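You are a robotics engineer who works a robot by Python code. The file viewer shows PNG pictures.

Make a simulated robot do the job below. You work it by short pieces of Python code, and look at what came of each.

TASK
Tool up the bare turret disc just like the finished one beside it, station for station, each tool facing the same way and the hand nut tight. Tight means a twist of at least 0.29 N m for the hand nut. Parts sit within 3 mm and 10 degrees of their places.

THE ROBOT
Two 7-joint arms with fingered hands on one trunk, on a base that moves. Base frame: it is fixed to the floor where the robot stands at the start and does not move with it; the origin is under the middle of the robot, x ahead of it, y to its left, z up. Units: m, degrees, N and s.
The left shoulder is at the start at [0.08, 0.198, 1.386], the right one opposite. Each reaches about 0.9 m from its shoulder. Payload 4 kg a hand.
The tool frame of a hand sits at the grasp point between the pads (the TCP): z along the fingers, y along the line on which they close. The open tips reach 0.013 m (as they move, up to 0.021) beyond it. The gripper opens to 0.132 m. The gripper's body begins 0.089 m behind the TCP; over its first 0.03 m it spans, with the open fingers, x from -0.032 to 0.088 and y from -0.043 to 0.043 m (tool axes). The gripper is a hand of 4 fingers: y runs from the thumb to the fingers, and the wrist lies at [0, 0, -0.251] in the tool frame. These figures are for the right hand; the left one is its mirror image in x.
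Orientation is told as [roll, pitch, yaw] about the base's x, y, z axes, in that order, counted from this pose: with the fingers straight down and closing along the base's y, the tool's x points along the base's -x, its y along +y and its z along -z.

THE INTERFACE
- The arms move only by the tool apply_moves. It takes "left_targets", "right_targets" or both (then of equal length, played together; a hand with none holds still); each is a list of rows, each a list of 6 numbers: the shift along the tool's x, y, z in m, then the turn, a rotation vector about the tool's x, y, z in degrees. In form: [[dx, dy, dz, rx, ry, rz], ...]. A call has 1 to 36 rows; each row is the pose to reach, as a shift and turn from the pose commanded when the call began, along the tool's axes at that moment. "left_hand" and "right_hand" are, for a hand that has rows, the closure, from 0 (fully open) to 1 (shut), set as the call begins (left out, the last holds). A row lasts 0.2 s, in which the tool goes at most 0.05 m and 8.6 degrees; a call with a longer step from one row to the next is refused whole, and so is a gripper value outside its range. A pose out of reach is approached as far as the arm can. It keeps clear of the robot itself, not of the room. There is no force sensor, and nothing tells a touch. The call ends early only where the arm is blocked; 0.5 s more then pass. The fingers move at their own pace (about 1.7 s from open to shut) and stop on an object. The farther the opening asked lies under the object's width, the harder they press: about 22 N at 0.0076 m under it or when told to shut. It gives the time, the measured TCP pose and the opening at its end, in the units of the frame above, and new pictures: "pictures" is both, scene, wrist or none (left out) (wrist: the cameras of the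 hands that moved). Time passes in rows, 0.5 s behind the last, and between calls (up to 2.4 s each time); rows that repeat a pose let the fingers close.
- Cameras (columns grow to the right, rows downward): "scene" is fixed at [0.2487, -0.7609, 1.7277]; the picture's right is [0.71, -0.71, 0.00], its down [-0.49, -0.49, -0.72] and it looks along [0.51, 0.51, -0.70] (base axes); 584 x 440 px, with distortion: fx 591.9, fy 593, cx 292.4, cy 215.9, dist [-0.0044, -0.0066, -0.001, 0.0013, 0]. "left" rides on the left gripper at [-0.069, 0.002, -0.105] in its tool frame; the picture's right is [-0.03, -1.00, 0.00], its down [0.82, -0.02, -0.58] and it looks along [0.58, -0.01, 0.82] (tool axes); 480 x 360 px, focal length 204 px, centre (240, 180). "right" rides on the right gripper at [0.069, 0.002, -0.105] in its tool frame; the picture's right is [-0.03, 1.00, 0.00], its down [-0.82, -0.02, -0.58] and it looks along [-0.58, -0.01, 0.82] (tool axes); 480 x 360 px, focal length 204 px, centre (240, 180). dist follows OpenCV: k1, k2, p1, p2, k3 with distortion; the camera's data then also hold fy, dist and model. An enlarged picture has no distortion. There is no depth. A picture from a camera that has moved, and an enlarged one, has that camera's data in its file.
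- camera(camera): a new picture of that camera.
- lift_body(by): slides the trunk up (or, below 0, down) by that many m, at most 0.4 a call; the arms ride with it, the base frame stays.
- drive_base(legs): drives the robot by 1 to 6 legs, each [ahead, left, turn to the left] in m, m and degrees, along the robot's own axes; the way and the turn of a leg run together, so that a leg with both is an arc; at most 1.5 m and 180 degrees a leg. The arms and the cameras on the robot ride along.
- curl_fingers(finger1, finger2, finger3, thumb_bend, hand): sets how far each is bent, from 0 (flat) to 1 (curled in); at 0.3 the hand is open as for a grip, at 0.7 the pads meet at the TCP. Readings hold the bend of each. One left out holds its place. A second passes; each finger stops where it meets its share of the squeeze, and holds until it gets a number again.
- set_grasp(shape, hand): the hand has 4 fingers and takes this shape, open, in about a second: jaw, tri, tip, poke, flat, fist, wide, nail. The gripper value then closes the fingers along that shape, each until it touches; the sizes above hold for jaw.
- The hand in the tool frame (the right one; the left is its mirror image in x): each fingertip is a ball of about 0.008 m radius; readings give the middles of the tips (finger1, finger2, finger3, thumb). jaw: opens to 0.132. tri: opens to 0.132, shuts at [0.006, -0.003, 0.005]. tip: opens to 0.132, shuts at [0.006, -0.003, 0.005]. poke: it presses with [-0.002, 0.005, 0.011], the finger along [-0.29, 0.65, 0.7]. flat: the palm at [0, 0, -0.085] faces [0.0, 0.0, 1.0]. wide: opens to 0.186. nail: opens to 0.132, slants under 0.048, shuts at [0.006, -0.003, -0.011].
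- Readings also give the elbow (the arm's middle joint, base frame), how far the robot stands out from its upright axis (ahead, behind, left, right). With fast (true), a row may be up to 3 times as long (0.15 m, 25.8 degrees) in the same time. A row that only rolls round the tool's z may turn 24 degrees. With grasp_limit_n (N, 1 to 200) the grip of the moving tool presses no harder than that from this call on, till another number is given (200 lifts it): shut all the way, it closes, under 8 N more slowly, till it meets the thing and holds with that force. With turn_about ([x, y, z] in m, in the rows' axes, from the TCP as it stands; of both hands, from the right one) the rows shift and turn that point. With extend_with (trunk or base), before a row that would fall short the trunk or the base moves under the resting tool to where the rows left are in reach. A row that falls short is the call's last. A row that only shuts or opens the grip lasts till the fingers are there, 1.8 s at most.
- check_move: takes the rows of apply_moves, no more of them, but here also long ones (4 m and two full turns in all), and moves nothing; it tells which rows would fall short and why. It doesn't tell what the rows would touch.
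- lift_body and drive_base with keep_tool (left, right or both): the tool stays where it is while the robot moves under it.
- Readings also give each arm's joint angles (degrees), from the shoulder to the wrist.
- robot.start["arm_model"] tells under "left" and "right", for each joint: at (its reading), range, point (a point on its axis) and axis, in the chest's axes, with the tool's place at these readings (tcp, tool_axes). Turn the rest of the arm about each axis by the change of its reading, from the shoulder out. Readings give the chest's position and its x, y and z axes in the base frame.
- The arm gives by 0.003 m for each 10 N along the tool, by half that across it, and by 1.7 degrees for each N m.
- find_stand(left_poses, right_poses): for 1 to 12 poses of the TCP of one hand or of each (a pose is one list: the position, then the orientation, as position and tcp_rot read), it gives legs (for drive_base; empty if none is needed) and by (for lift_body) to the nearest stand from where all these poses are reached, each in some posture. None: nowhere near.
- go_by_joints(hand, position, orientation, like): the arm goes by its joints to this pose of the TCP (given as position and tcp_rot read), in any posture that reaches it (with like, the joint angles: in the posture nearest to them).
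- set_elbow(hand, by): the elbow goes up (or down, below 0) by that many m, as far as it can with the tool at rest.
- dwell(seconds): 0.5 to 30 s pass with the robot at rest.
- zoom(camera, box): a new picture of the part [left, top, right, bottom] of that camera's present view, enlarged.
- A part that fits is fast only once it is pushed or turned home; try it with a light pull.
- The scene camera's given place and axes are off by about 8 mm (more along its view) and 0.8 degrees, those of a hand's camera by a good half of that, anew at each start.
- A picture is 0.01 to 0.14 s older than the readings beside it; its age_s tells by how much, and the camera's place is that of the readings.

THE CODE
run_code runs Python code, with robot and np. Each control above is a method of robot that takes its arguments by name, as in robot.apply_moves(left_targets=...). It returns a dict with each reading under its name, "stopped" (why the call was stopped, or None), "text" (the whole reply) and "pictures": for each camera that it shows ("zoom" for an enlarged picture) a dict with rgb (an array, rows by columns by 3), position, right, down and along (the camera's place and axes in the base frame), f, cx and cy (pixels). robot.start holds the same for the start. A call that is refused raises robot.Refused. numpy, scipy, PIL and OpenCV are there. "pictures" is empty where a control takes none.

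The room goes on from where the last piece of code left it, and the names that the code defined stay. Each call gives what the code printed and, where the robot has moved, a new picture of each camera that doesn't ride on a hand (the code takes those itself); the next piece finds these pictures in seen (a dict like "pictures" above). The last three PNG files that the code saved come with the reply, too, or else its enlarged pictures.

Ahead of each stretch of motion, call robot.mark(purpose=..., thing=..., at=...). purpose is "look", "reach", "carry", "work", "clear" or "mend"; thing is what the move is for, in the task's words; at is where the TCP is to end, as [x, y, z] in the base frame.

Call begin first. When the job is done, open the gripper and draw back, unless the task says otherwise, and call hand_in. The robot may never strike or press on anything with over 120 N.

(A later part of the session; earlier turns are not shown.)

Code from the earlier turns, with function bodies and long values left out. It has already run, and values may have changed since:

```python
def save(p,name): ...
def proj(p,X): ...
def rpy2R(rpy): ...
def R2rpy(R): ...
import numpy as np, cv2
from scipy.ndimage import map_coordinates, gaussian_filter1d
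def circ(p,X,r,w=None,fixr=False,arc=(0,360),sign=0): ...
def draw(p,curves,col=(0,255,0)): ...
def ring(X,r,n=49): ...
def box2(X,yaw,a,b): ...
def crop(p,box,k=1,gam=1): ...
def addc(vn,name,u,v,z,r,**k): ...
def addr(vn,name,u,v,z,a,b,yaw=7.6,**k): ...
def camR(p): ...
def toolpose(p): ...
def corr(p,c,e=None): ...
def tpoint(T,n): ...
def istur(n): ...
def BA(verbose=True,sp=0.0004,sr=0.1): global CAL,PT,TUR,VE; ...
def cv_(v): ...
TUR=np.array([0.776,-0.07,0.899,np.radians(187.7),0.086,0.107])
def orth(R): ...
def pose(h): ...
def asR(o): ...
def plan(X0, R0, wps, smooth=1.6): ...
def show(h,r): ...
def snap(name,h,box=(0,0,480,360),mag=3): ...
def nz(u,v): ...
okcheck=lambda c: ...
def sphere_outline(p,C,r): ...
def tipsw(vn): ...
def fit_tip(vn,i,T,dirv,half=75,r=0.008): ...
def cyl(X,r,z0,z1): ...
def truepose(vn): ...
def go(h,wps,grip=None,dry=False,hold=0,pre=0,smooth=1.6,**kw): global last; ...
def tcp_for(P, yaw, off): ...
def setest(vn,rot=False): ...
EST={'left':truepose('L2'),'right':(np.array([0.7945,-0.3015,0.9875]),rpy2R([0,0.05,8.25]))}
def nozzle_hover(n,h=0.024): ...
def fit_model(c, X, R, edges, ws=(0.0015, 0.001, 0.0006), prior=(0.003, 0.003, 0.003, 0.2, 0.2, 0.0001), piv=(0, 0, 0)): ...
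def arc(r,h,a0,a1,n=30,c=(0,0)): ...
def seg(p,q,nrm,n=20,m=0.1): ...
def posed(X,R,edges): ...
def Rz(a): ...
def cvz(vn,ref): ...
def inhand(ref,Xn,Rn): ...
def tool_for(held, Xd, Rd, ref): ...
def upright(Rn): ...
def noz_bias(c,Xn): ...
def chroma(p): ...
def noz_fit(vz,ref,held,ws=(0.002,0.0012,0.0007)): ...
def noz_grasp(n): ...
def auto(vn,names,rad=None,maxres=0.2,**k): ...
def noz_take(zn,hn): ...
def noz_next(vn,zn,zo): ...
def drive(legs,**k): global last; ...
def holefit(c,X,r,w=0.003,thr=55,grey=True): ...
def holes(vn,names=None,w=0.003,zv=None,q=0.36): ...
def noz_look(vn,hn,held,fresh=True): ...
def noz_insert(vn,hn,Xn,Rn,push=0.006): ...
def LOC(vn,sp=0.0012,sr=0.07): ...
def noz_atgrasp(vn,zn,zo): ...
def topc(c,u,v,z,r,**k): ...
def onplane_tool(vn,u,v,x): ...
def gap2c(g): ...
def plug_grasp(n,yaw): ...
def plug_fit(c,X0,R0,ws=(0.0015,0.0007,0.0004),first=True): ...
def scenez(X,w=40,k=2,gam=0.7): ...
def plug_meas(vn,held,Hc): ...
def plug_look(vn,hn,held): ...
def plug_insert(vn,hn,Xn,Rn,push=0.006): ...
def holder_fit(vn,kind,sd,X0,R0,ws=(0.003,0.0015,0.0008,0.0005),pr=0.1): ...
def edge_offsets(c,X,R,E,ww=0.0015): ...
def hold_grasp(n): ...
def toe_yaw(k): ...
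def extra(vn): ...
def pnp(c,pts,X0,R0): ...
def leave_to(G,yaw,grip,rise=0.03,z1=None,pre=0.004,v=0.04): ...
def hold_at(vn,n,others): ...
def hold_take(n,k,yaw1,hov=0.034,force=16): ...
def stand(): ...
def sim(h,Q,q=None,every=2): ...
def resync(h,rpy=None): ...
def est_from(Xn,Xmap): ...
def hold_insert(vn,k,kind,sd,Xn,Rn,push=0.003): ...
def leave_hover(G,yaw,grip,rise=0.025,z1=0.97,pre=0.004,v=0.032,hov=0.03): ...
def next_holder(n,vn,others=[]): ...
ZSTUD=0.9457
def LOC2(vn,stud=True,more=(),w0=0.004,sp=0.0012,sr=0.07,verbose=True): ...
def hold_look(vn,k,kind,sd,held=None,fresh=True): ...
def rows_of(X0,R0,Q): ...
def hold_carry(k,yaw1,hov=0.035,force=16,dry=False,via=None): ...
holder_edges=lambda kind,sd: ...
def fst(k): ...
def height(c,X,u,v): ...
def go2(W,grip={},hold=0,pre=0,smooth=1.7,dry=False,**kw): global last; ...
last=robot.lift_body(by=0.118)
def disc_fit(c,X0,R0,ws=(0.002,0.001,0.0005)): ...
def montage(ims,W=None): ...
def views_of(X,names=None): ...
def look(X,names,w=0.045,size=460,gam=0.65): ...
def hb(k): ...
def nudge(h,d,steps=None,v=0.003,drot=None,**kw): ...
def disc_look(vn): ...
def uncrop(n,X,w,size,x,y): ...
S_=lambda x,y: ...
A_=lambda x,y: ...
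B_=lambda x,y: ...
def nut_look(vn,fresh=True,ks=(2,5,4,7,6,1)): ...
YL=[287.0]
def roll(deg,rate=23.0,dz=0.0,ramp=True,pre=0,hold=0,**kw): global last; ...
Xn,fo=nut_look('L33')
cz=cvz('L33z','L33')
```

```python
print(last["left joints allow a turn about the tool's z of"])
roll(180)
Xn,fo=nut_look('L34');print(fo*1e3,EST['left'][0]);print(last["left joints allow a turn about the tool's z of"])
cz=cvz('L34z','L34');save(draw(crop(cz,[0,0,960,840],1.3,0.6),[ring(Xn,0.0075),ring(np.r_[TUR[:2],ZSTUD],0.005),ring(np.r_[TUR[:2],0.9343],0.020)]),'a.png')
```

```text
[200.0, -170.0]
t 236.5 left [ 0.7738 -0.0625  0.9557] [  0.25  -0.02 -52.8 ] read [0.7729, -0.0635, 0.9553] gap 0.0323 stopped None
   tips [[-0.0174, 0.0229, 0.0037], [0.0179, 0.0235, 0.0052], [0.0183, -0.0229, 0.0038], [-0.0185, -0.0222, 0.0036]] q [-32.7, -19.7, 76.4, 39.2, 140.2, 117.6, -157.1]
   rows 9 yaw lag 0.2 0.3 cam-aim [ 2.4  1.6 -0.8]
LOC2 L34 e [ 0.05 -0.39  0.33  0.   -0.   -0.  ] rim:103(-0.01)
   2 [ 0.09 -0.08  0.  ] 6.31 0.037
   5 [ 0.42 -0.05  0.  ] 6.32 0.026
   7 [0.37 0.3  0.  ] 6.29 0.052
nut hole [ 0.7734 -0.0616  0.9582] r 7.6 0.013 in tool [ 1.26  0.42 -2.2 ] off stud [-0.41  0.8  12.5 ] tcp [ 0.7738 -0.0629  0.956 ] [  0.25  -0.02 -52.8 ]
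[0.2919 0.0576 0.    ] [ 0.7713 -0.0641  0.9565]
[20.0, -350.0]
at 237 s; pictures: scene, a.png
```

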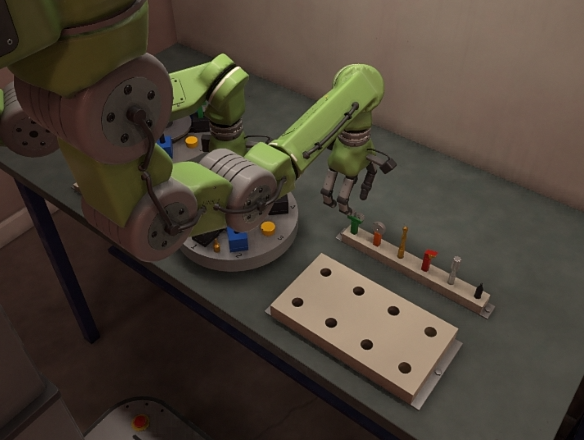

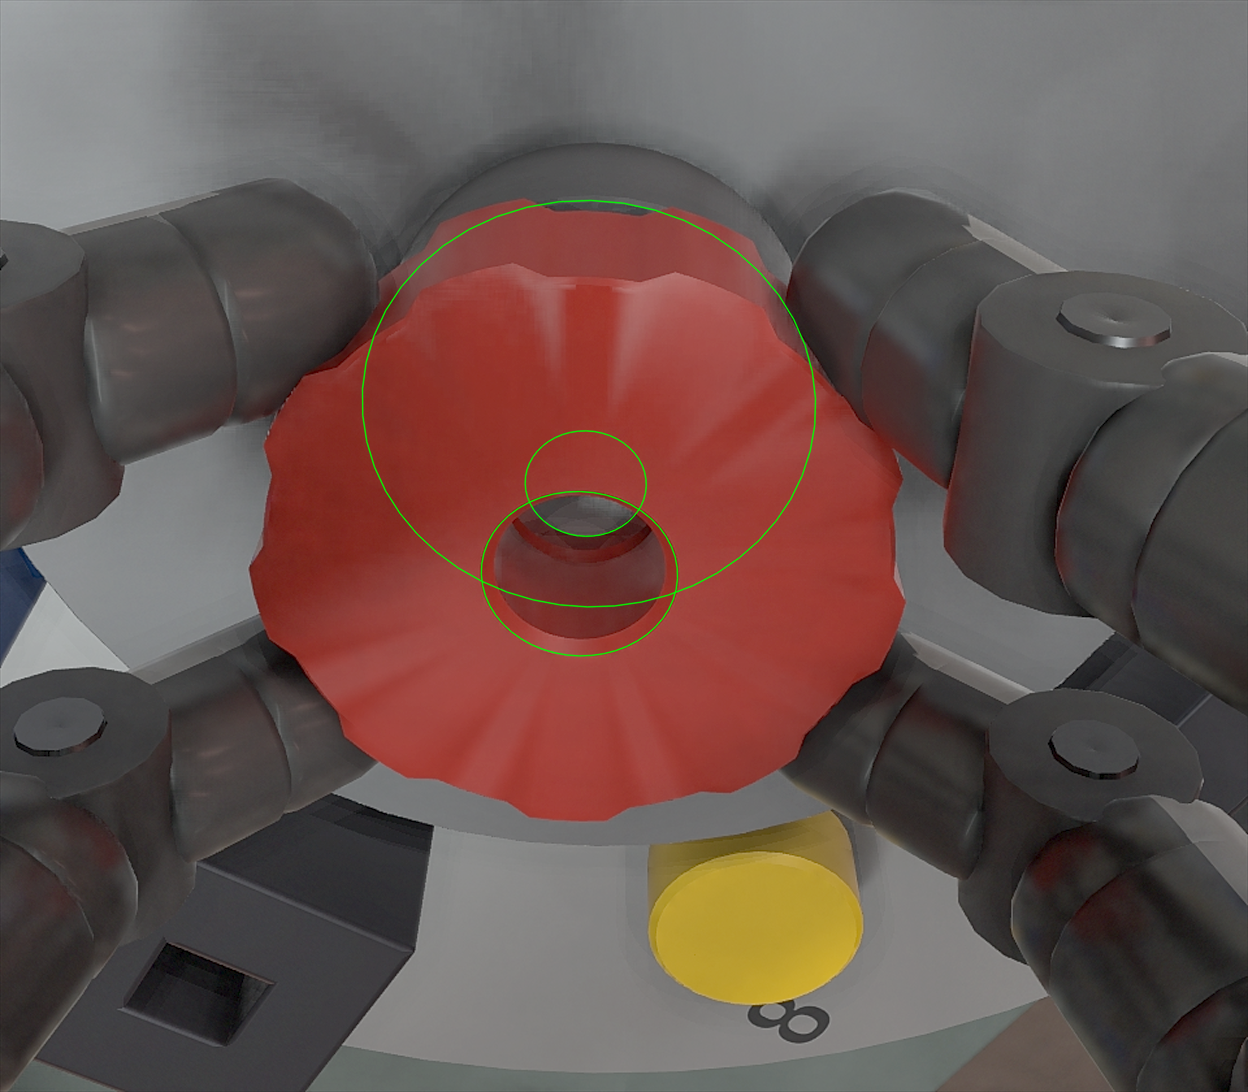

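```python
try:
    roll(-340,pre=1,dz=-0.0035,left_hand=gap2c(0.052))
except robot.Refused as e:
    print('refused',e)
Xn,fo=nut_look('L35');print(fo*1e3,EST['left'][0]);print(last["left joints allow a turn about the tool's z of"])
cz=cvz('L35z','L35');save(draw(crop(cz,[0,0,960,840],1.3,0.6),[ring(Xn,0.0075),ring(np.r_[TUR[:2],ZSTUD],0.005),ring(np.r_[TUR[:2],0.9343],0.020)]),'a.png')
```

```text
t 241.2 left [ 0.7739 -0.0654  0.9557] [  0.14   0.17 -72.81] read [0.7737, -0.0638, 0.9565] gap 0.0517 stopped None
   tips [[-0.0183, 0.0334, 0.0066], [0.0179, 0.0339, 0.0047], [0.0191, -0.0346, 0.0068], [-0.0182, -0.0338, 0.0038]] q [-32.8, 0.6, 27.7, 82.5, 123.1, 143.5, 165.8]
   rows 17 yaw lag 0.19 0.2 cam-aim [ 2.5 -1.3 -4.3]
LOC2 L35 e [ 0.44  1.7   0.54  0.02 -0.02 -0.  ] rim:110(0.00)
   2 [ 0.62 -0.22  0.  ] 6.35 0.033
   5 [0.57 0.11 0.  ] 6.27 0.039
   7 [0.42 0.27 0.  ] 6.22 0.097
nut hole [ 0.7747 -0.0629  0.9584] r 7.18 0.07 in tool [ 0.62  0.61 -2.2 ] off stud [ 0.89 -0.5  12.74] tcp [ 0.7743 -0.0637  0.9562] [  0.17   0.18 -72.81]
[0.5362 0.0503 0.    ] [ 0.7713 -0.0641  0.96  ]
[360.0, -10.0]
at 241 s; pictures: scene, a.png
```

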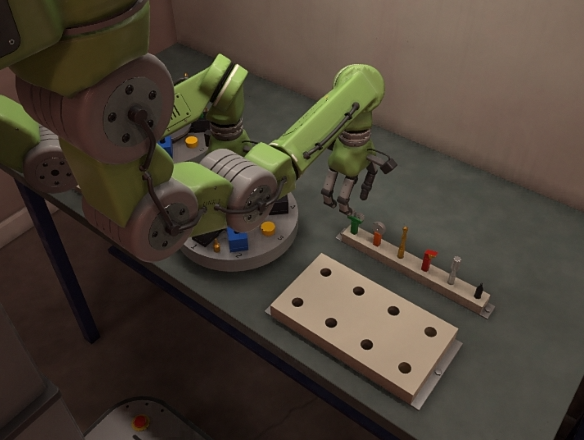

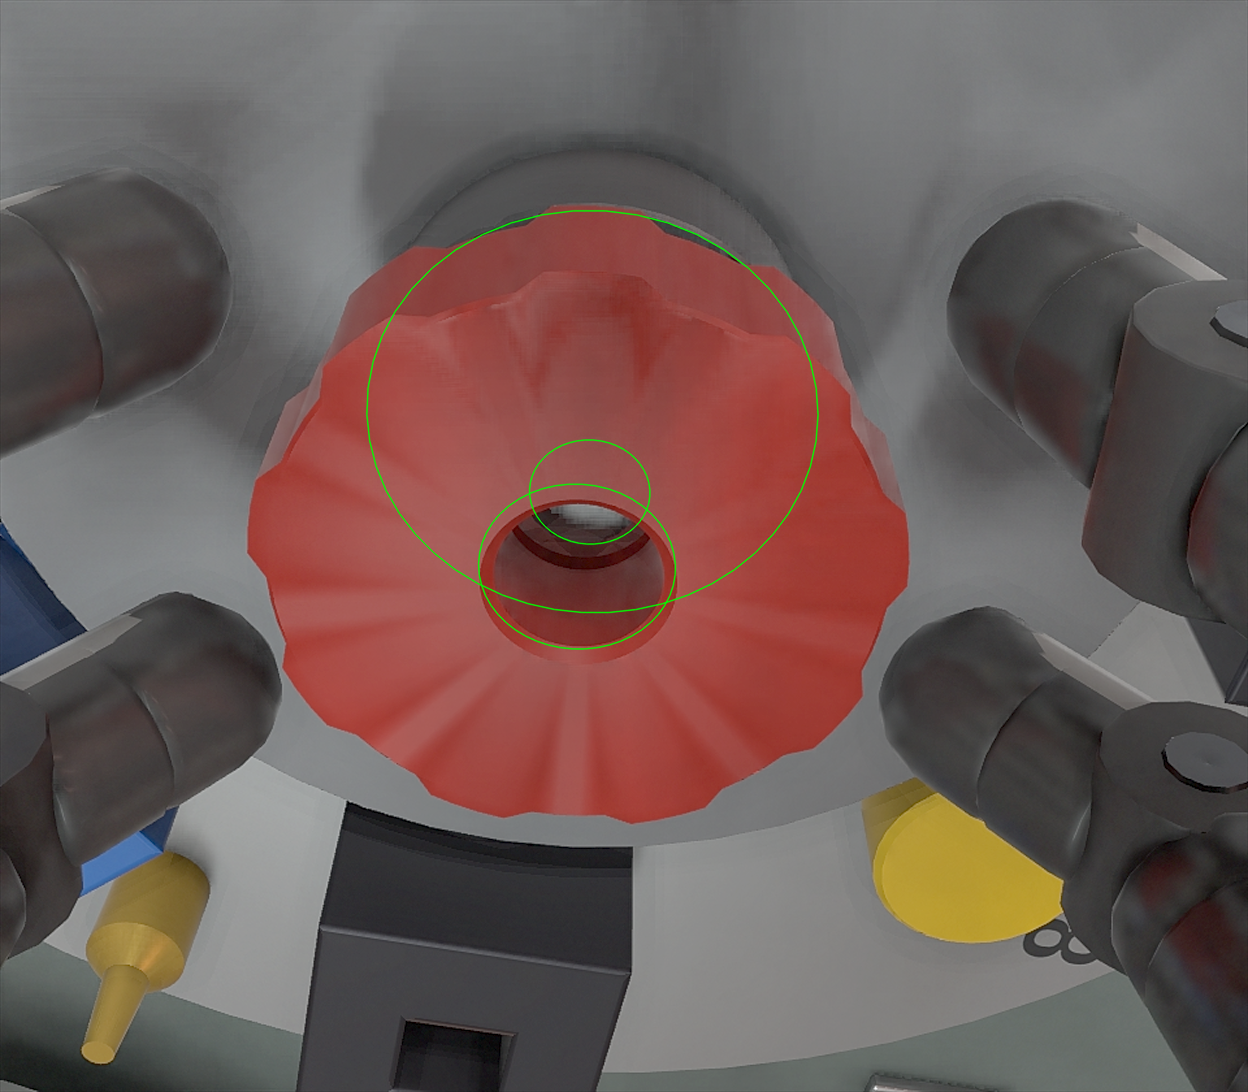

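```python
def roll(deg,rate=23.0,dz=0.0,ramp=True,pre=0,hold=0,lat=(0,0,0),**kw):
    global last
    n=int(np.ceil(abs(deg)/rate))
    w=np.r_[0.5,np.ones(max(n-1,0)),0.5] if ramp else np.ones(n)
    s=np.r_[np.zeros(pre),np.cumsum(w)/w.sum(),np.ones(hold)]
    l=EST['left'][1].T@np.array(lat,float)
    f=np.minimum(1,np.arange(1,len(s)+1)/max(pre,1))
    rows=[[float(l[0]*g),float(l[1]*g),float(l[2]*g+dz*t),0,0,float(deg*t)] for t,g in zip(s,f)]
    ck=robot.check_move(left_targets=rows)
    assert okcheck(ck),ck['text']
    last=robot.apply_moves(left_targets=rows,**kw)
    YL[0]-=deg;EST['left']=(EST['left'][0]-[0,0,dz]+np.array(lat),rpy2R([0,0,YL[0]]))
    X,R=show('left',last);print('   rows',len(rows),'yaw lag',round((R2rpy(R)[2]-YL[0]+180)%360-180,2),round((last['left_tcp_rot'][2]-YL[0]+180)%360-180,2),'cam-aim',((X-EST['left'][0])*1e3).round(1))
def nshow(vn,name='a.png'):
    Xn,fo=nut_look(vn);print(fo*1e3,EST['left'][0],last["left joints allow a turn about the tool's z of"])
    cz=cvz(vn+'z',vn);save(crop(cz,[0,0,960,840],1,0.6),name)
roll(340,pre=3,dz=0.0018,lat=(0,0.0007,0),left_hand=1.0)
nshow('L36')
```

```text
t 246.3 left [ 0.7735 -0.0638  0.9528] [  0.07   0.11 -53.1 ] read [0.7742, -0.0641, 0.9542] gap 0.0306 stopped None
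   tips [[-0.0184, 0.0223, 0.0046], [0.0178, 0.0238, 0.005], [0.0171, -0.0234, 0.0055], [-0.0188, -0.021, 0.0049]] q [-32.7, -19.6, 75.8, 39.5, 140.3, 117.6, -157.6]
   rows 19 yaw lag -0.1 -0.3 cam-aim [ 2.1 -0.4 -5.4]
LOC2 L36 e [ 0.86  0.2   0.68  0.01 -0.01 -0.  ] rim:102(-0.00)
   2 [ 0.44 -0.4   0.  ] 6.3 0.033
   5 [0.31 0.31 0.  ] 6.33 0.028
   7 [-0.14  0.21  0.  ] 6.29 0.069
   1 [-0.17 -0.11  0.  ] 6.14 0.051
nut hole [ 0.774  -0.0626  0.9557] r 7.48 0.114 in tool [ 0.99  0.36 -2.2 ] off stud [ 0.22 -0.14 10.01] tcp [ 0.7743 -0.0636  0.9535] [  0.08   0.11 -53.1 ]
[0.1089 0.0003 0.    ] [ 0.7713 -0.0634  0.9582] [20.0, -350.0]
at 246 s; pictures: scene, a.png
```

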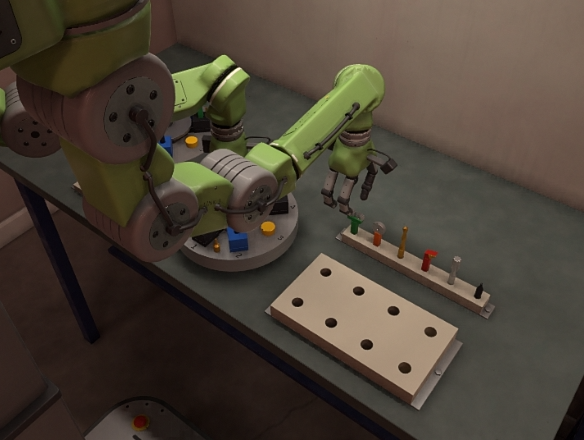

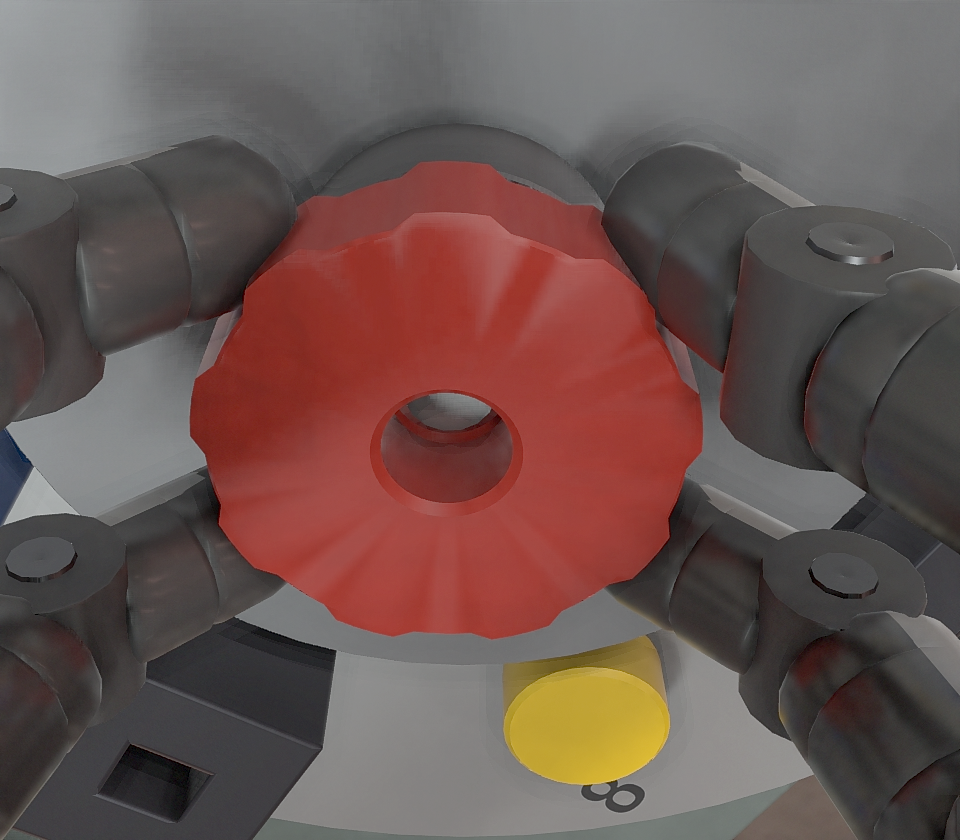

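```python
def nut_z(vn):
    cz=cvz(vn+'z',vn);best=[]
    for z in np.arange(0.951,0.963,0.0005):
        try: X2,r,res=circ(cz,np.r_[TUR[:2],z],0.0075,w=0.0007)
        except Exception: continue
        if res<3e-5 and abs(r-0.0075)<0.00025:
            u,v=proj(cz,X2);best.append((height(cz,np.r_[TUR[:2],0],u,v),round(r*1e3,2),z))
    return best[len(best)//2][:1] if best else None
for vn in ['L31','L32','L33','L34','L35','L36']: print(vn,nut_z(vn))
roll(-340,pre=1,dz=-0.0015,left_hand=gap2c(0.050))
nshow('L37');print(nut_z('L37'))
```

```text
L31 ((np.float64(0.9612), np.float64(0.0)),)
L32 ((np.float64(0.9612), np.float64(0.0001)),)
L33 ((np.float64(0.9607), np.float64(0.0004)),)
L34 ((np.float64(0.9596), np.float64(0.0001)),)
L35 ((np.float64(0.9595), np.float64(0.0006)),)
L36 ((np.float64(0.9579), np.float64(0.0)),)
t 251.0 left [ 0.7752 -0.0634  0.9548] [  0.05   0.19 -73.04] read [0.7728, -0.0638, 0.9549] gap 0.0499 stopped None
   tips [[-0.0179, 0.0332, 0.0046], [0.0185, 0.0329, 0.0052], [0.0182, -0.0325, 0.005], [-0.0178, -0.0322, 0.0048]] q [-32.6, 1.0, 26.9, 82.8, 123.1, 143.6, 165.4]
   rows 17 yaw lag -0.04 -0.1 cam-aim [ 3.9 -0.  -4.9]
LOC2 L37 e [-0.96  1.14  0.6   0.01  0.01 -0.  ] rim:109(-0.00)
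   2 [ 0.08 -0.01  0.  ] 6.34 0.035
   5 [0.33 0.22 0.  ] 6.3 0.036
   7 [0.17 0.33 0.  ] 6.21 0.088
nut hole [ 0.7738 -0.062   0.9576] r 7.51 0.01 in tool [ 0.4  -0.42 -2.2 ] off stud [-0.03  0.41 11.93] tcp [ 0.7743 -0.0623  0.9554] [  0.04   0.2  -73.04]
[0.1974 0.1801 0.    ] [ 0.7713 -0.0634  0.9597] [360.0, -10.0]
((np.float64(0.9582), np.float64(0.0001)),)
at 251 s; pictures: scene, a.png
```

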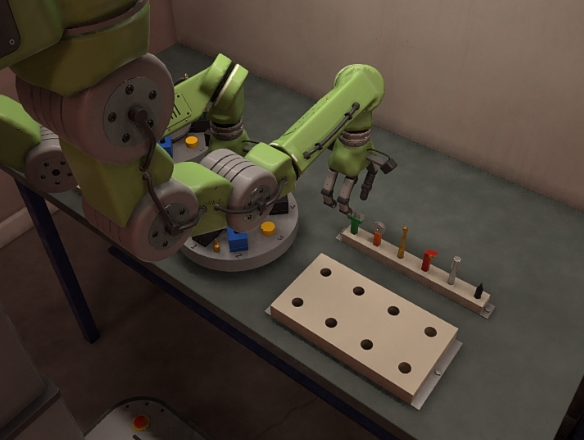

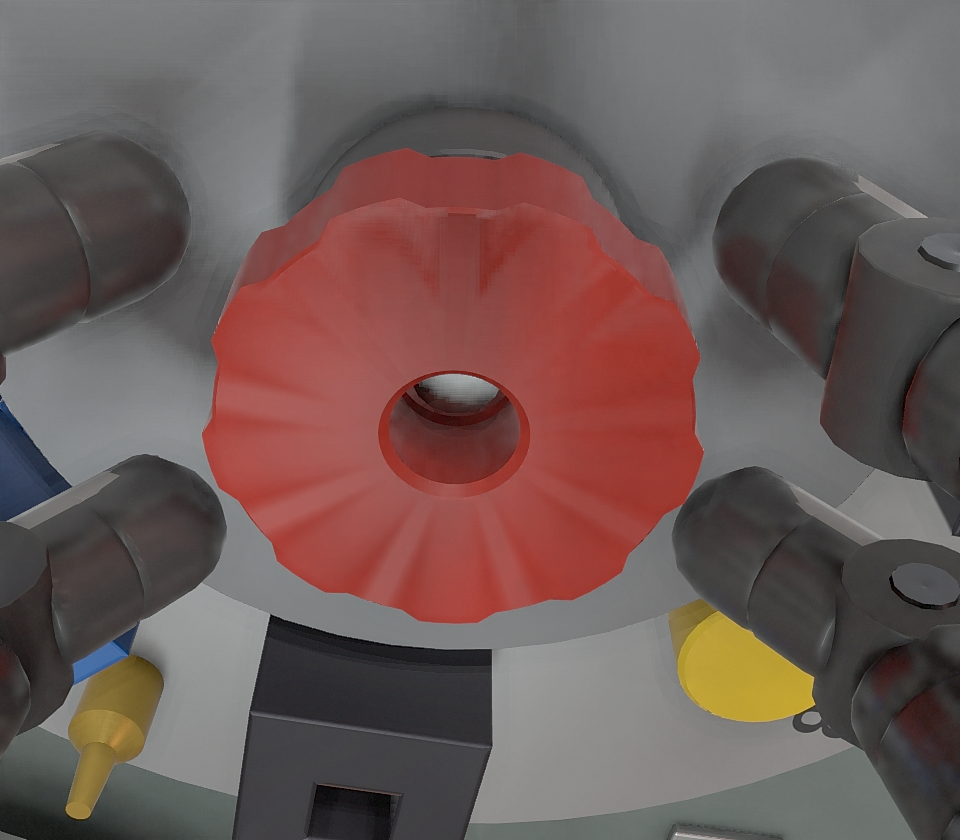

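```python
roll(340,pre=3,dz=0.0012,lat=(-0.0003,0,0),left_hand=1.0)
nshow('L38','a.png');print(nut_z('L38'))
lag=(R2rpy(pose('left')[1])[2]-YL[0]+180)%360-180
if abs(lag)<0.5 and not last['stopped']:
    roll(-340,pre=1,dz=0.0,left_hand=gap2c(0.050))
    nshow('L39','b.png');print(nut_z('L39'))
```

```text
t 256.1 left [ 0.7729 -0.0624  0.9539] [  0.13   0.03 -53.2 ] read [0.7734, -0.0627, 0.9547] gap 0.0321 stopped None
   tips [[-0.0181, 0.0227, 0.0052], [0.0175, 0.0231, 0.0051], [0.0174, -0.0225, 0.0055], [-0.0192, -0.0225, 0.0042]] q [-32.7, -19.9, 75.7, 40.3, 140.0, 118.0, -157.7]
   rows 19 yaw lag -0.2 -0.1 cam-aim [ 1.9  1.  -4.6]
LOC2 L38 e [ 0.7  -0.09 -0.07  0.    0.   -0.  ] rim:101(0.01)
   2 [0.   0.04 0.  ] 6.32 0.033
   5 [0.35 0.1  0.  ] 6.32 0.023
   7 [0.32 0.33 0.  ] 6.3 0.063
   1 [-0.17 -0.15  0.  ] 6.5 0.052
nut hole [ 0.7738 -0.0621  0.9561] r 7.51 0.011 in tool [ 0.21  0.31 -2.2 ] off stud [-0.04  0.34 10.36] tcp [ 0.7736 -0.0624  0.9539] [  0.13   0.03 -53.2 ]
[0.1244 0.0774 0.    ] [ 0.771  -0.0634  0.9585] [20.0, -350.0]
((np.float64(0.9565), np.float64(0.0002)),)
t 260.9 left [ 0.7738 -0.063   0.9548] [ -0.13   0.22 -72.9 ] read [0.7731, -0.0625, 0.9546] gap 0.0502 stopped None
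   tips [[-0.0183, 0.0336, 0.0048], [0.0178, 0.0331, 0.0049], [0.0186, -0.0333, 0.005], [-0.0184, -0.0321, 0.0051]] q [-32.7, -0.1, 29.0, 81.3, 123.8, 142.8, 166.2]
   rows 17 yaw lag 0.1 0.1 cam-aim [ 2.7  0.4 -3.7]
LOC2 L39 e [-0.53 -0.48  0.49  0.01 -0.    0.  ] rim:114(0.00)
   2 [ 0.51 -0.19  0.  ] 6.34 0.034
   5 [0.42 0.46 0.  ] 6.28 0.046
nut hole [ 0.7742 -0.0628  0.9575] r 7.28 0.058 in tool [ 0.42  1.16 -2.2 ] off stud [ 0.43 -0.32 11.76] tcp [ 0.7732 -0.0635  0.9553] [ -0.12   0.23 -72.9 ]
[0.4617 0.1366 0.    ] [ 0.771  -0.0634  0.9585] [360.0, -10.0]
((np.float64(0.9565), np.float64(0.0003)),)
at 261 s; pictures: scene, a.png, b.png
```

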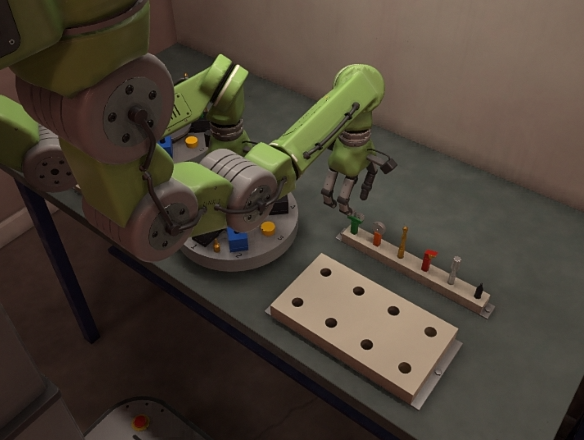

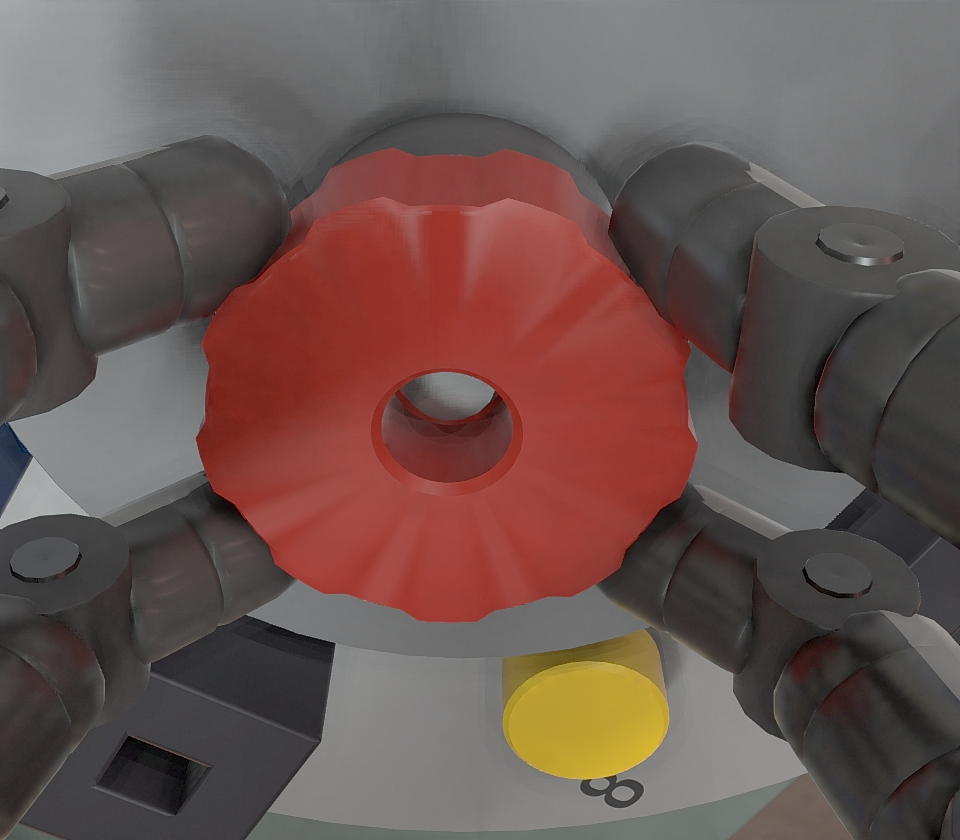

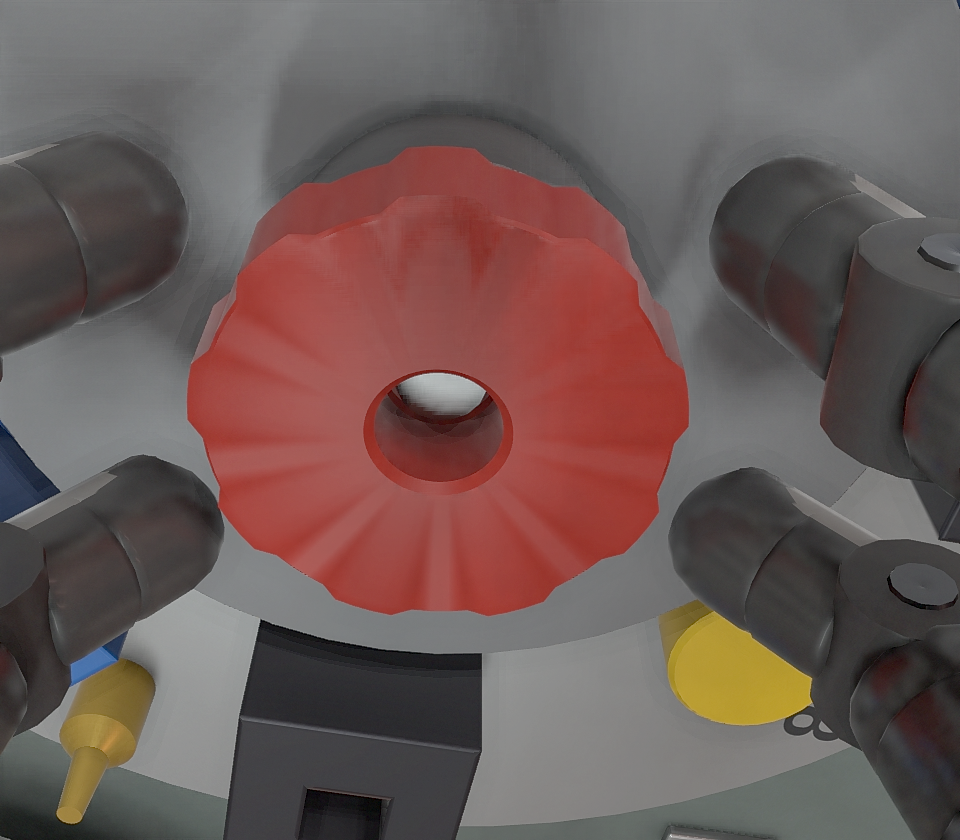

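```python
roll(340,pre=3,dz=0.0018,lat=(0.0003,0.0003,-0.0005),left_hand=1.0,grasp_limit_n=14)
nshow('L40','a.png');print(nut_z('L40'))
```

```text
t 266.1 left [ 0.7735 -0.0632  0.9518] [  0.12   0.23 -53.04] read [0.7744, -0.0627, 0.9528] gap 0.034 stopped None
   tips [[-0.0182, 0.0236, 0.0033], [0.0177, 0.0244, 0.0047], [0.0185, -0.0228, 0.0053], [-0.0192, -0.0233, 0.0042]] q [-32.6, -19.5, 75.7, 39.4, 140.4, 117.4, -157.4]
   rows 19 yaw lag -0.04 0.1 cam-aim [ 2.2 -0.1 -4.4]
LOC2 L40 e [ 0.32  0.49  0.37  0.   -0.01 -0.  ] rim:101(0.01)
   2 [ 0.36 -0.33  0.  ] 6.32 0.028
   5 [ 0.46 -0.06  0.  ] 6.32 0.024
   7 [0.25 0.21 0.  ] 6.32 0.059
   1 [-0.08 -0.19  0.  ] 6.33 0.047
nut hole [ 0.7738 -0.0622  0.9543] r 7.37 0.071 in tool [ 0.43  0.28 -2.2 ] off stud [0.02 0.22 8.65] tcp [ 0.7739 -0.0627  0.9521] [  0.13   0.23 -53.04]
[ 0.2495 -0.0945  0.    ] [ 0.7713 -0.0631  0.9562] [20.0, -350.0]
((np.float64(0.9543), np.float64(0.0001)),)
at 266 s; pictures: scene, a.png
```

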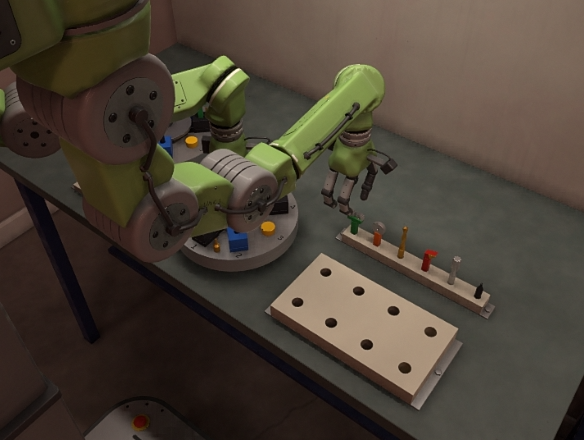

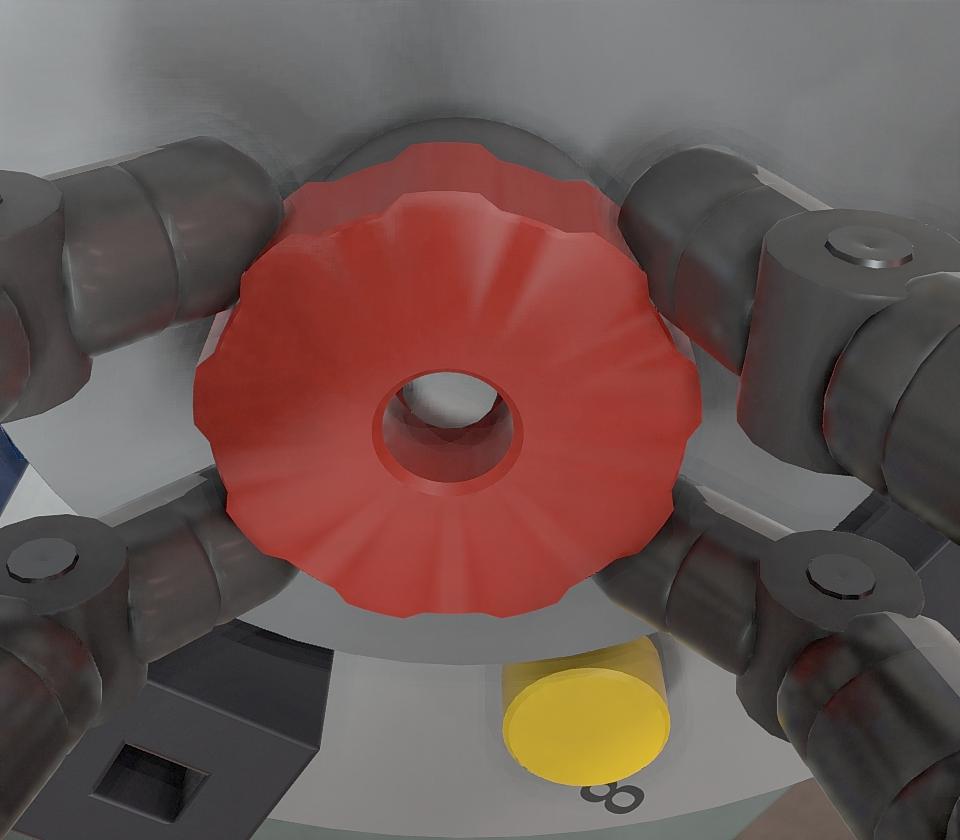

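```python
roll(-320,pre=1,dz=0.0005,left_hand=gap2c(0.050))
nshow('L41','a.png');print(nut_z('L41'))
roll(90,rate=15,pre=3,dz=0.0004,left_hand=1.0,grasp_limit_n=16)
nshow('L42','b.png');print(nut_z('L42'))
```

```text
t 270.6 left [ 0.7731 -0.0638  0.9525] [ -0.04   0.07 -92.72] read [0.7746, -0.0624, 0.9528] gap 0.0512 stopped None
   tips [[-0.0177, 0.0331, 0.0052], [0.0183, 0.0335, 0.0051], [0.0173, -0.0329, 0.0046], [-0.019, -0.0331, 0.005]] q [-32.6, -1.2, 30.7, 79.9, 125.3, 140.9, 147.8]
   rows 16 yaw lag 0.28 0.2 cam-aim [ 1.8 -0.7 -3.2]
LOC2 L41 e [ 0.55  1.48 -0.5   0.    0.    0.  ] rim:90(-0.01)
   4 [ 0.25 -0.34  0.  ] 6.34 0.021
   7 [0.16 0.31 0.  ] 6.2 0.083
   6 [0.09 0.27 0.  ] 6.24 0.06
   1 [-0.22 -0.17  0.  ] 6.42 0.054
nut hole [ 0.774  -0.0619  0.9542] r 7.52 0.012 in tool [ 0.44  0.32 -2.2 ] off stud [0.2  0.5  8.49] tcp [ 0.7737 -0.0624  0.952 ] [ -0.04   0.08 -92.72]
[0.0707 0.0172 0.    ] [ 0.7713 -0.0631  0.9557] [340.0, -30.0]
((np.float64(0.955), np.float64(0.0002)),)
t 274.0 left [ 0.7724 -0.0615  0.9501] [ -0.16  -0.18 176.76] read [0.7741, -0.0623, 0.9504] gap 0.0343 stopped None
   tips [[-0.0177, 0.0231, 0.0045], [0.0184, 0.0229, 0.004], [0.0178, -0.0231, 0.0048], [-0.0193, -0.0229, 0.0038]] q [-32.6, -8.0, 45.5, 68.3, 130.0, 134.2, 62.0]
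   rows 10 yaw lag -0.24 -0.3 cam-aim [ 1.1  1.6 -5.2]
LOC2 L42 e [ 1.92 -0.88  1.03 -0.01 -0.01  0.  ] rim:84(-0.02)
   2 [ 0.58 -0.3   0.  ] 6.33 0.026
   5 [0.52 0.08 0.  ] 6.21 0.077
   7 [0.8  0.33 0.  ] 6.46 0.055
nut hole [ 0.7752 -0.0626  0.9533] r 7.33 0.07 in tool [ 0.84  0.23 -2.2 ] off stud [ 1.35 -0.21  7.63] tcp [ 0.7743 -0.0624  0.9511] [ -0.15  -0.17 176.76]
[0.6337 0.037  0.    ] [ 0.7713 -0.0631  0.9553] [250.0, -120.0]
((np.float64(0.955), np.float64(0.0)),)
at 274 s; pictures: scene, a.png, b.png
```

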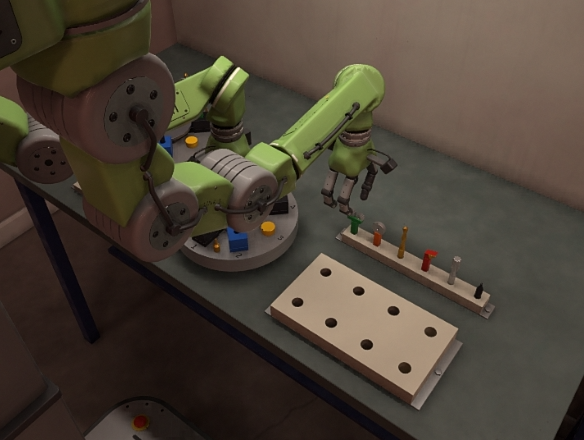

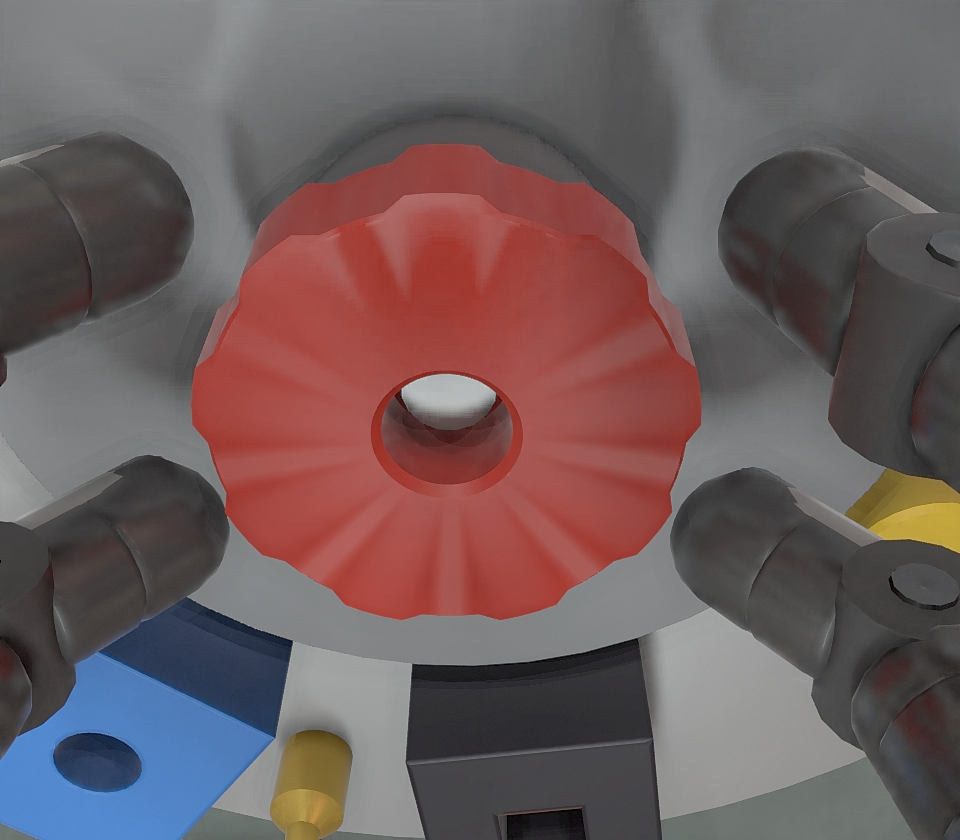

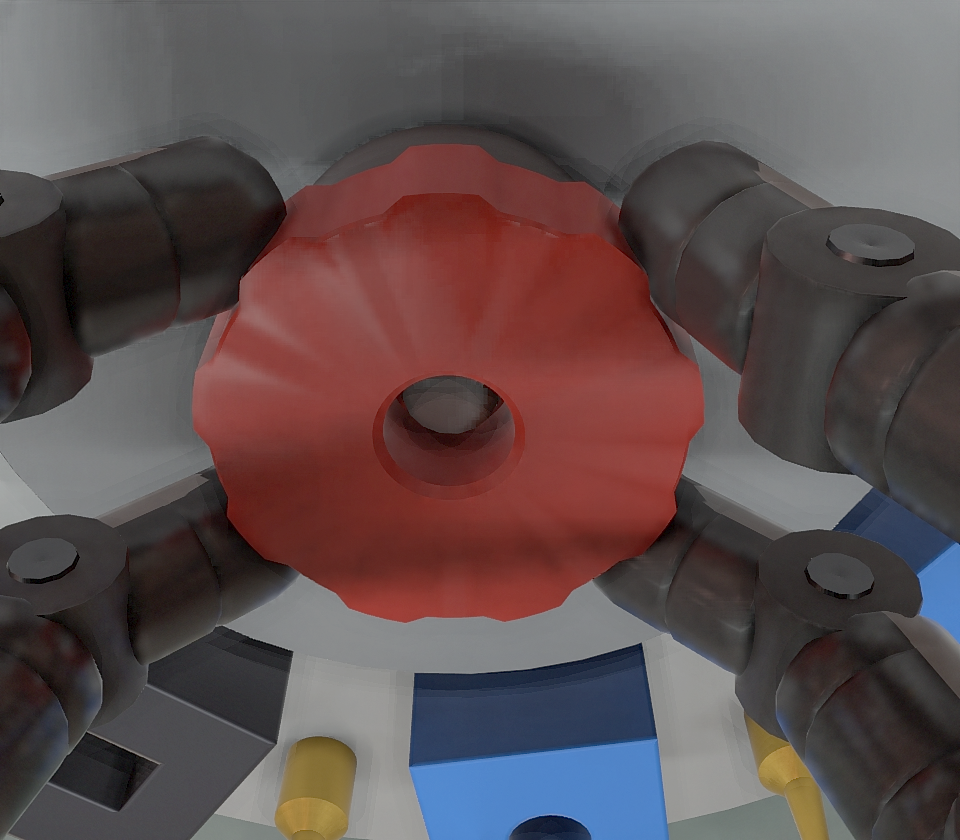

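```python
roll(70,rate=14,dz=0.0003)
nshow('L43','a.png');print(nut_z('L43'))
```

```text
t 275.6 left [ 0.7745 -0.0633  0.9512] [  0.07  -0.1  107.45] read [0.7733, -0.0633, 0.9507] gap 0.0336 stopped None
   tips [[-0.0187, 0.0225, 0.006], [0.0184, 0.0229, 0.004], [0.0178, -0.0231, 0.0048], [-0.0193, -0.0229, 0.0038]] q [-32.7, -11.7, 54.2, 60.7, 133.0, 129.7, -4.2]
   rows 6 yaw lag 0.45 0.5 cam-aim [ 3.2 -0.2 -3.8]
LOC2 L43 e [-0.69  0.96 -0.26  0.03 -0.01 -0.  ] rim:105(0.00)
   2 [ 0.49 -0.1   0.  ] 6.57 0.118
   6 [0.05 0.55 0.  ] 6.32 0.025
   1 [-0.2   0.38  0.  ] 6.36 0.053
nut hole [ 0.7741 -0.0627  0.9531] r 7.39 0.076 in tool [ 0.46 -0.13 -2.2 ] off stud [ 0.31 -0.28  7.42] tcp [ 0.7738 -0.0623  0.9509] [  0.05  -0.13 107.45]
[0.1171 0.276  0.    ] [ 0.7713 -0.0631  0.955 ] [180.0, -190.0]
((np.float64(0.9533), np.float64(0.0002)),)
at 276 s; pictures: scene, a.png
```

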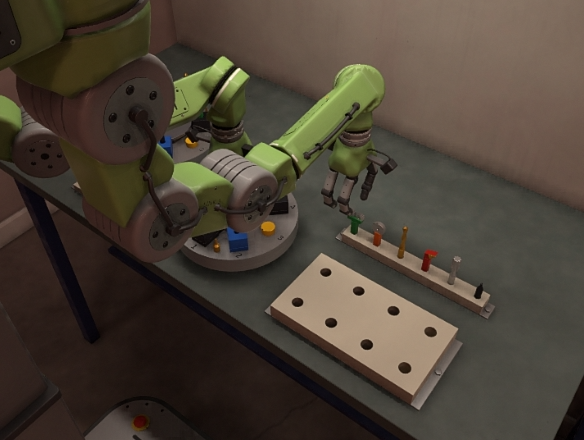

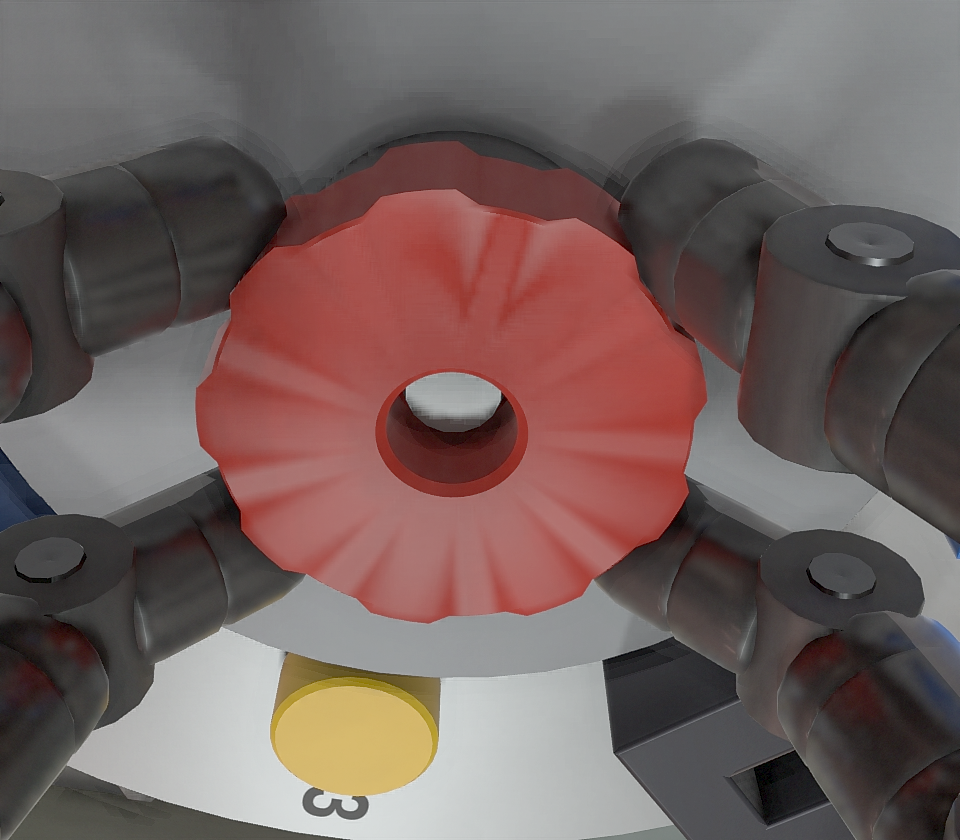

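```python
def nut_phase(vn,z=0.9538):
    cz=cvz(vn+'z',vn);X,R=truepose(vn);yaw=R2rpy(R)[2]
    zz=nut_z(vn);z=zz[0][0] if zz else z
    X2,r,res=circ(cz,np.r_[TUR[:2],z],0.0075,w=0.0007)
    im=cz['rgb'].astype(float);red=(im[...,0]-(im[...,1]+im[...,2])/2)/(im.sum(2)+15)>0.17
    A=np.radians(yaw+180+np.arange(-80,80,0.5));rr=np.arange(0.021,0.028,0.00005);rad=[]
    for a in A:
        P=X2+np.outer(rr,[np.cos(a),np.sin(a),0]);uv=proj(cz,P);m=map_coordinates(red.astype(float),[uv[:,1],uv[:,0]],order=1);rad.append(0.021+m.sum()*0.00005)
    rad=np.array(rad);M=np.c_[np.ones_like(A),np.cos(A),np.sin(A),np.cos(9*A),np.sin(9*A)];k=np.linalg.lstsq(M,rad,rcond=None)[0]
    ph=np.degrees(np.arctan2(k[4],k[3]))/9%40
    return round(ph,2),'rel to hand',round((ph-yaw%360)%40,2),'amp',round(np.hypot(k[3],k[4])*1e3,2)
for vn in ['L39','L40','L41','L42','L43']: print(vn,nut_phase(vn))
```

```text
L39 (np.float64(7.55), 'rel to hand', np.float64(0.46), 'amp', np.float64(0.78))
L40 (np.float64(28.62), 'rel to hand', np.float64(1.66), 'amp', np.float64(0.81))
L41 (np.float64(28.75), 'rel to hand', np.float64(1.47), 'amp', np.float64(0.77))
L42 (np.float64(18.54), 'rel to hand', np.float64(1.78), 'amp', np.float64(0.86))
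L43 (np.float64(34.32), 'rel to hand', np.float64(6.87), 'amp', np.float64(0.83))
at 276 s; pictures: none, as the robot has not moved
```

```python
robot.mark(purpose='work',thing='hand nut (tighten)',at=[float(TUR[0]),float(TUR[1]),0.951])
roll(20,rate=7,pre=1,lat=(0,0,0.0001),left_hand=1.0,grasp_limit_n=200)
nshow('L44','a.png');print(nut_z('L44'),nut_phase('L44'))
```

```text
t 277.1 left [ 0.7743 -0.0633  0.9492] [ 0.07  0.04 87.96] read [0.7732, -0.0631, 0.9506] gap 0.0332 stopped None
   tips [[-0.018, 0.023, 0.0042], [0.0187, 0.0225, 0.0044], [0.0178, -0.0231, 0.0048], [-0.0193, -0.0229, 0.0038]] q [-32.5, -12.7, 56.6, 58.6, 134.1, 128.3, -23.0]
   rows 5 yaw lag 0.96 1.0 cam-aim [ 3.  -0.2 -5.9]
LOC2 L44 e [-0.58  1.16  1.6   0.01 -0.   -0.  ] rim:120(-0.00)
   2 [0.34 0.1  0.  ] 6.22 0.079
   5 [0.27 0.66 0.  ] 6.27 0.038
   4 [-0.11 -0.43  0.  ] 6.58 0.078
   6 [0.09 0.56 0.  ] 6.33 0.019
nut hole [ 0.7739 -0.0626  0.9531] r 7.55 0.011 in tool [ 0.42 -0.16 -2.2 ] off stud [ 0.1  -0.13  7.35] tcp [ 0.7737 -0.0621  0.9509] [ 0.07  0.03 87.96]
[0.1496 0.222  0.    ] [ 0.7713 -0.0631  0.9551] [160.0, -210.0]
((np.float64(0.9532), np.float64(0.0001)),) (np.float64(16.88), 'rel to hand', np.float64(8.92), 'amp', np.float64(0.78))
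at 277 s; pictures: scene, a.png
```

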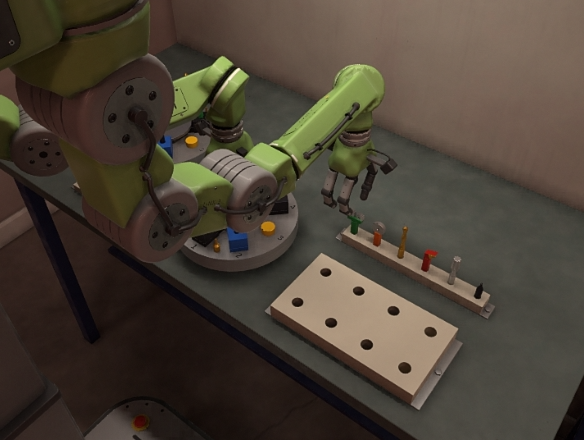

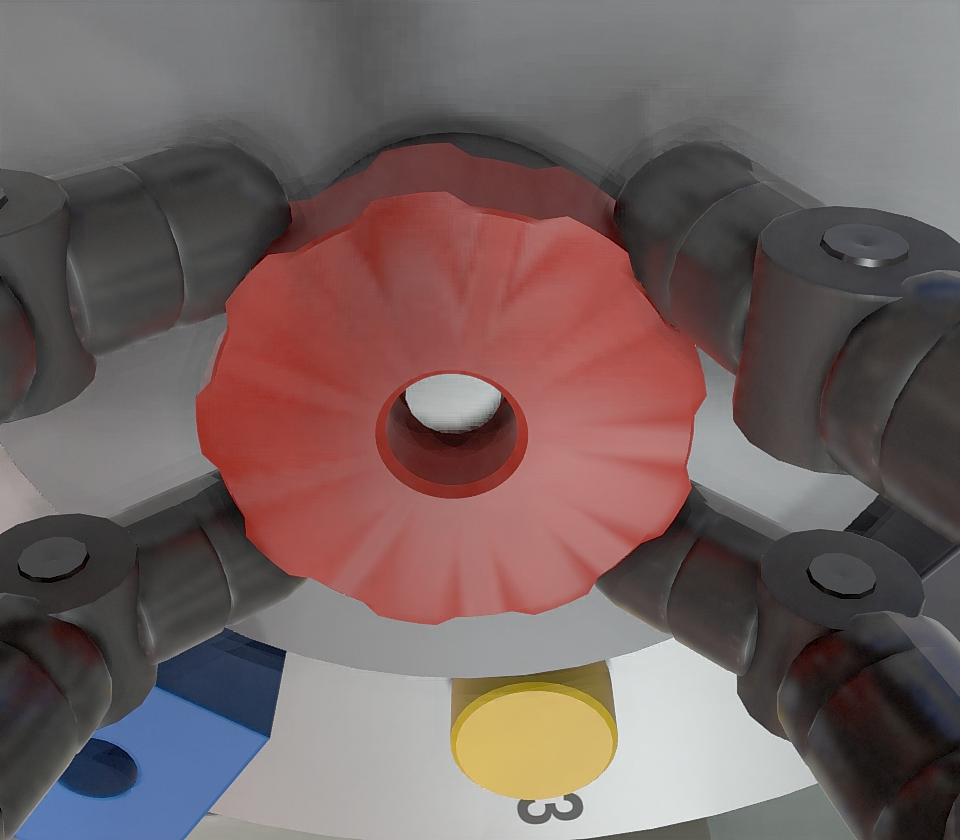

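```python
roll(12,rate=6)
nshow('L45','a.png');print(nut_z('L45'),nut_phase('L45'))
```

```text
t 278.2 left [ 0.774  -0.0629  0.9511] [ 0.28 -0.23 76.21] read [0.773, -0.0633, 0.9505] gap 0.0332 stopped None
   tips [[-0.018, 0.023, 0.0042], [0.0187, 0.0225, 0.0044], [0.0173, -0.0229, 0.0038], [-0.0205, -0.0226, 0.0041]] q [-32.7, -13.2, 57.9, 57.1, 134.3, 127.6, -34.1]
   rows 3 yaw lag 1.21 1.2 cam-aim [ 2.7  0.3 -4. ]
LOC2 L45 e [-0.28  0.   -0.35 -0.   -0.    0.  ] rim:119(-0.01)
   2 [ 0.44 -0.21  0.  ] 6.21 0.073
   5 [0.38 0.27 0.  ] 6.29 0.034
nut hole [ 0.7737 -0.0633  0.953 ] r 7.39 0.089 in tool [ 0.45 -0.13 -2.2 ] off stud [-0.05 -0.9   7.27] tcp [ 0.7737 -0.0629  0.9508] [ 0.28 -0.23 76.21]
[0.4089 0.0304 0.    ] [ 0.7713 -0.0631  0.9551] [140.0, -220.0]
((np.float64(0.954), np.float64(0.0002)),) (np.float64(6.64), 'rel to hand', np.float64(10.43), 'amp', np.float64(0.75))
at 278 s; pictures: scene, a.png
```

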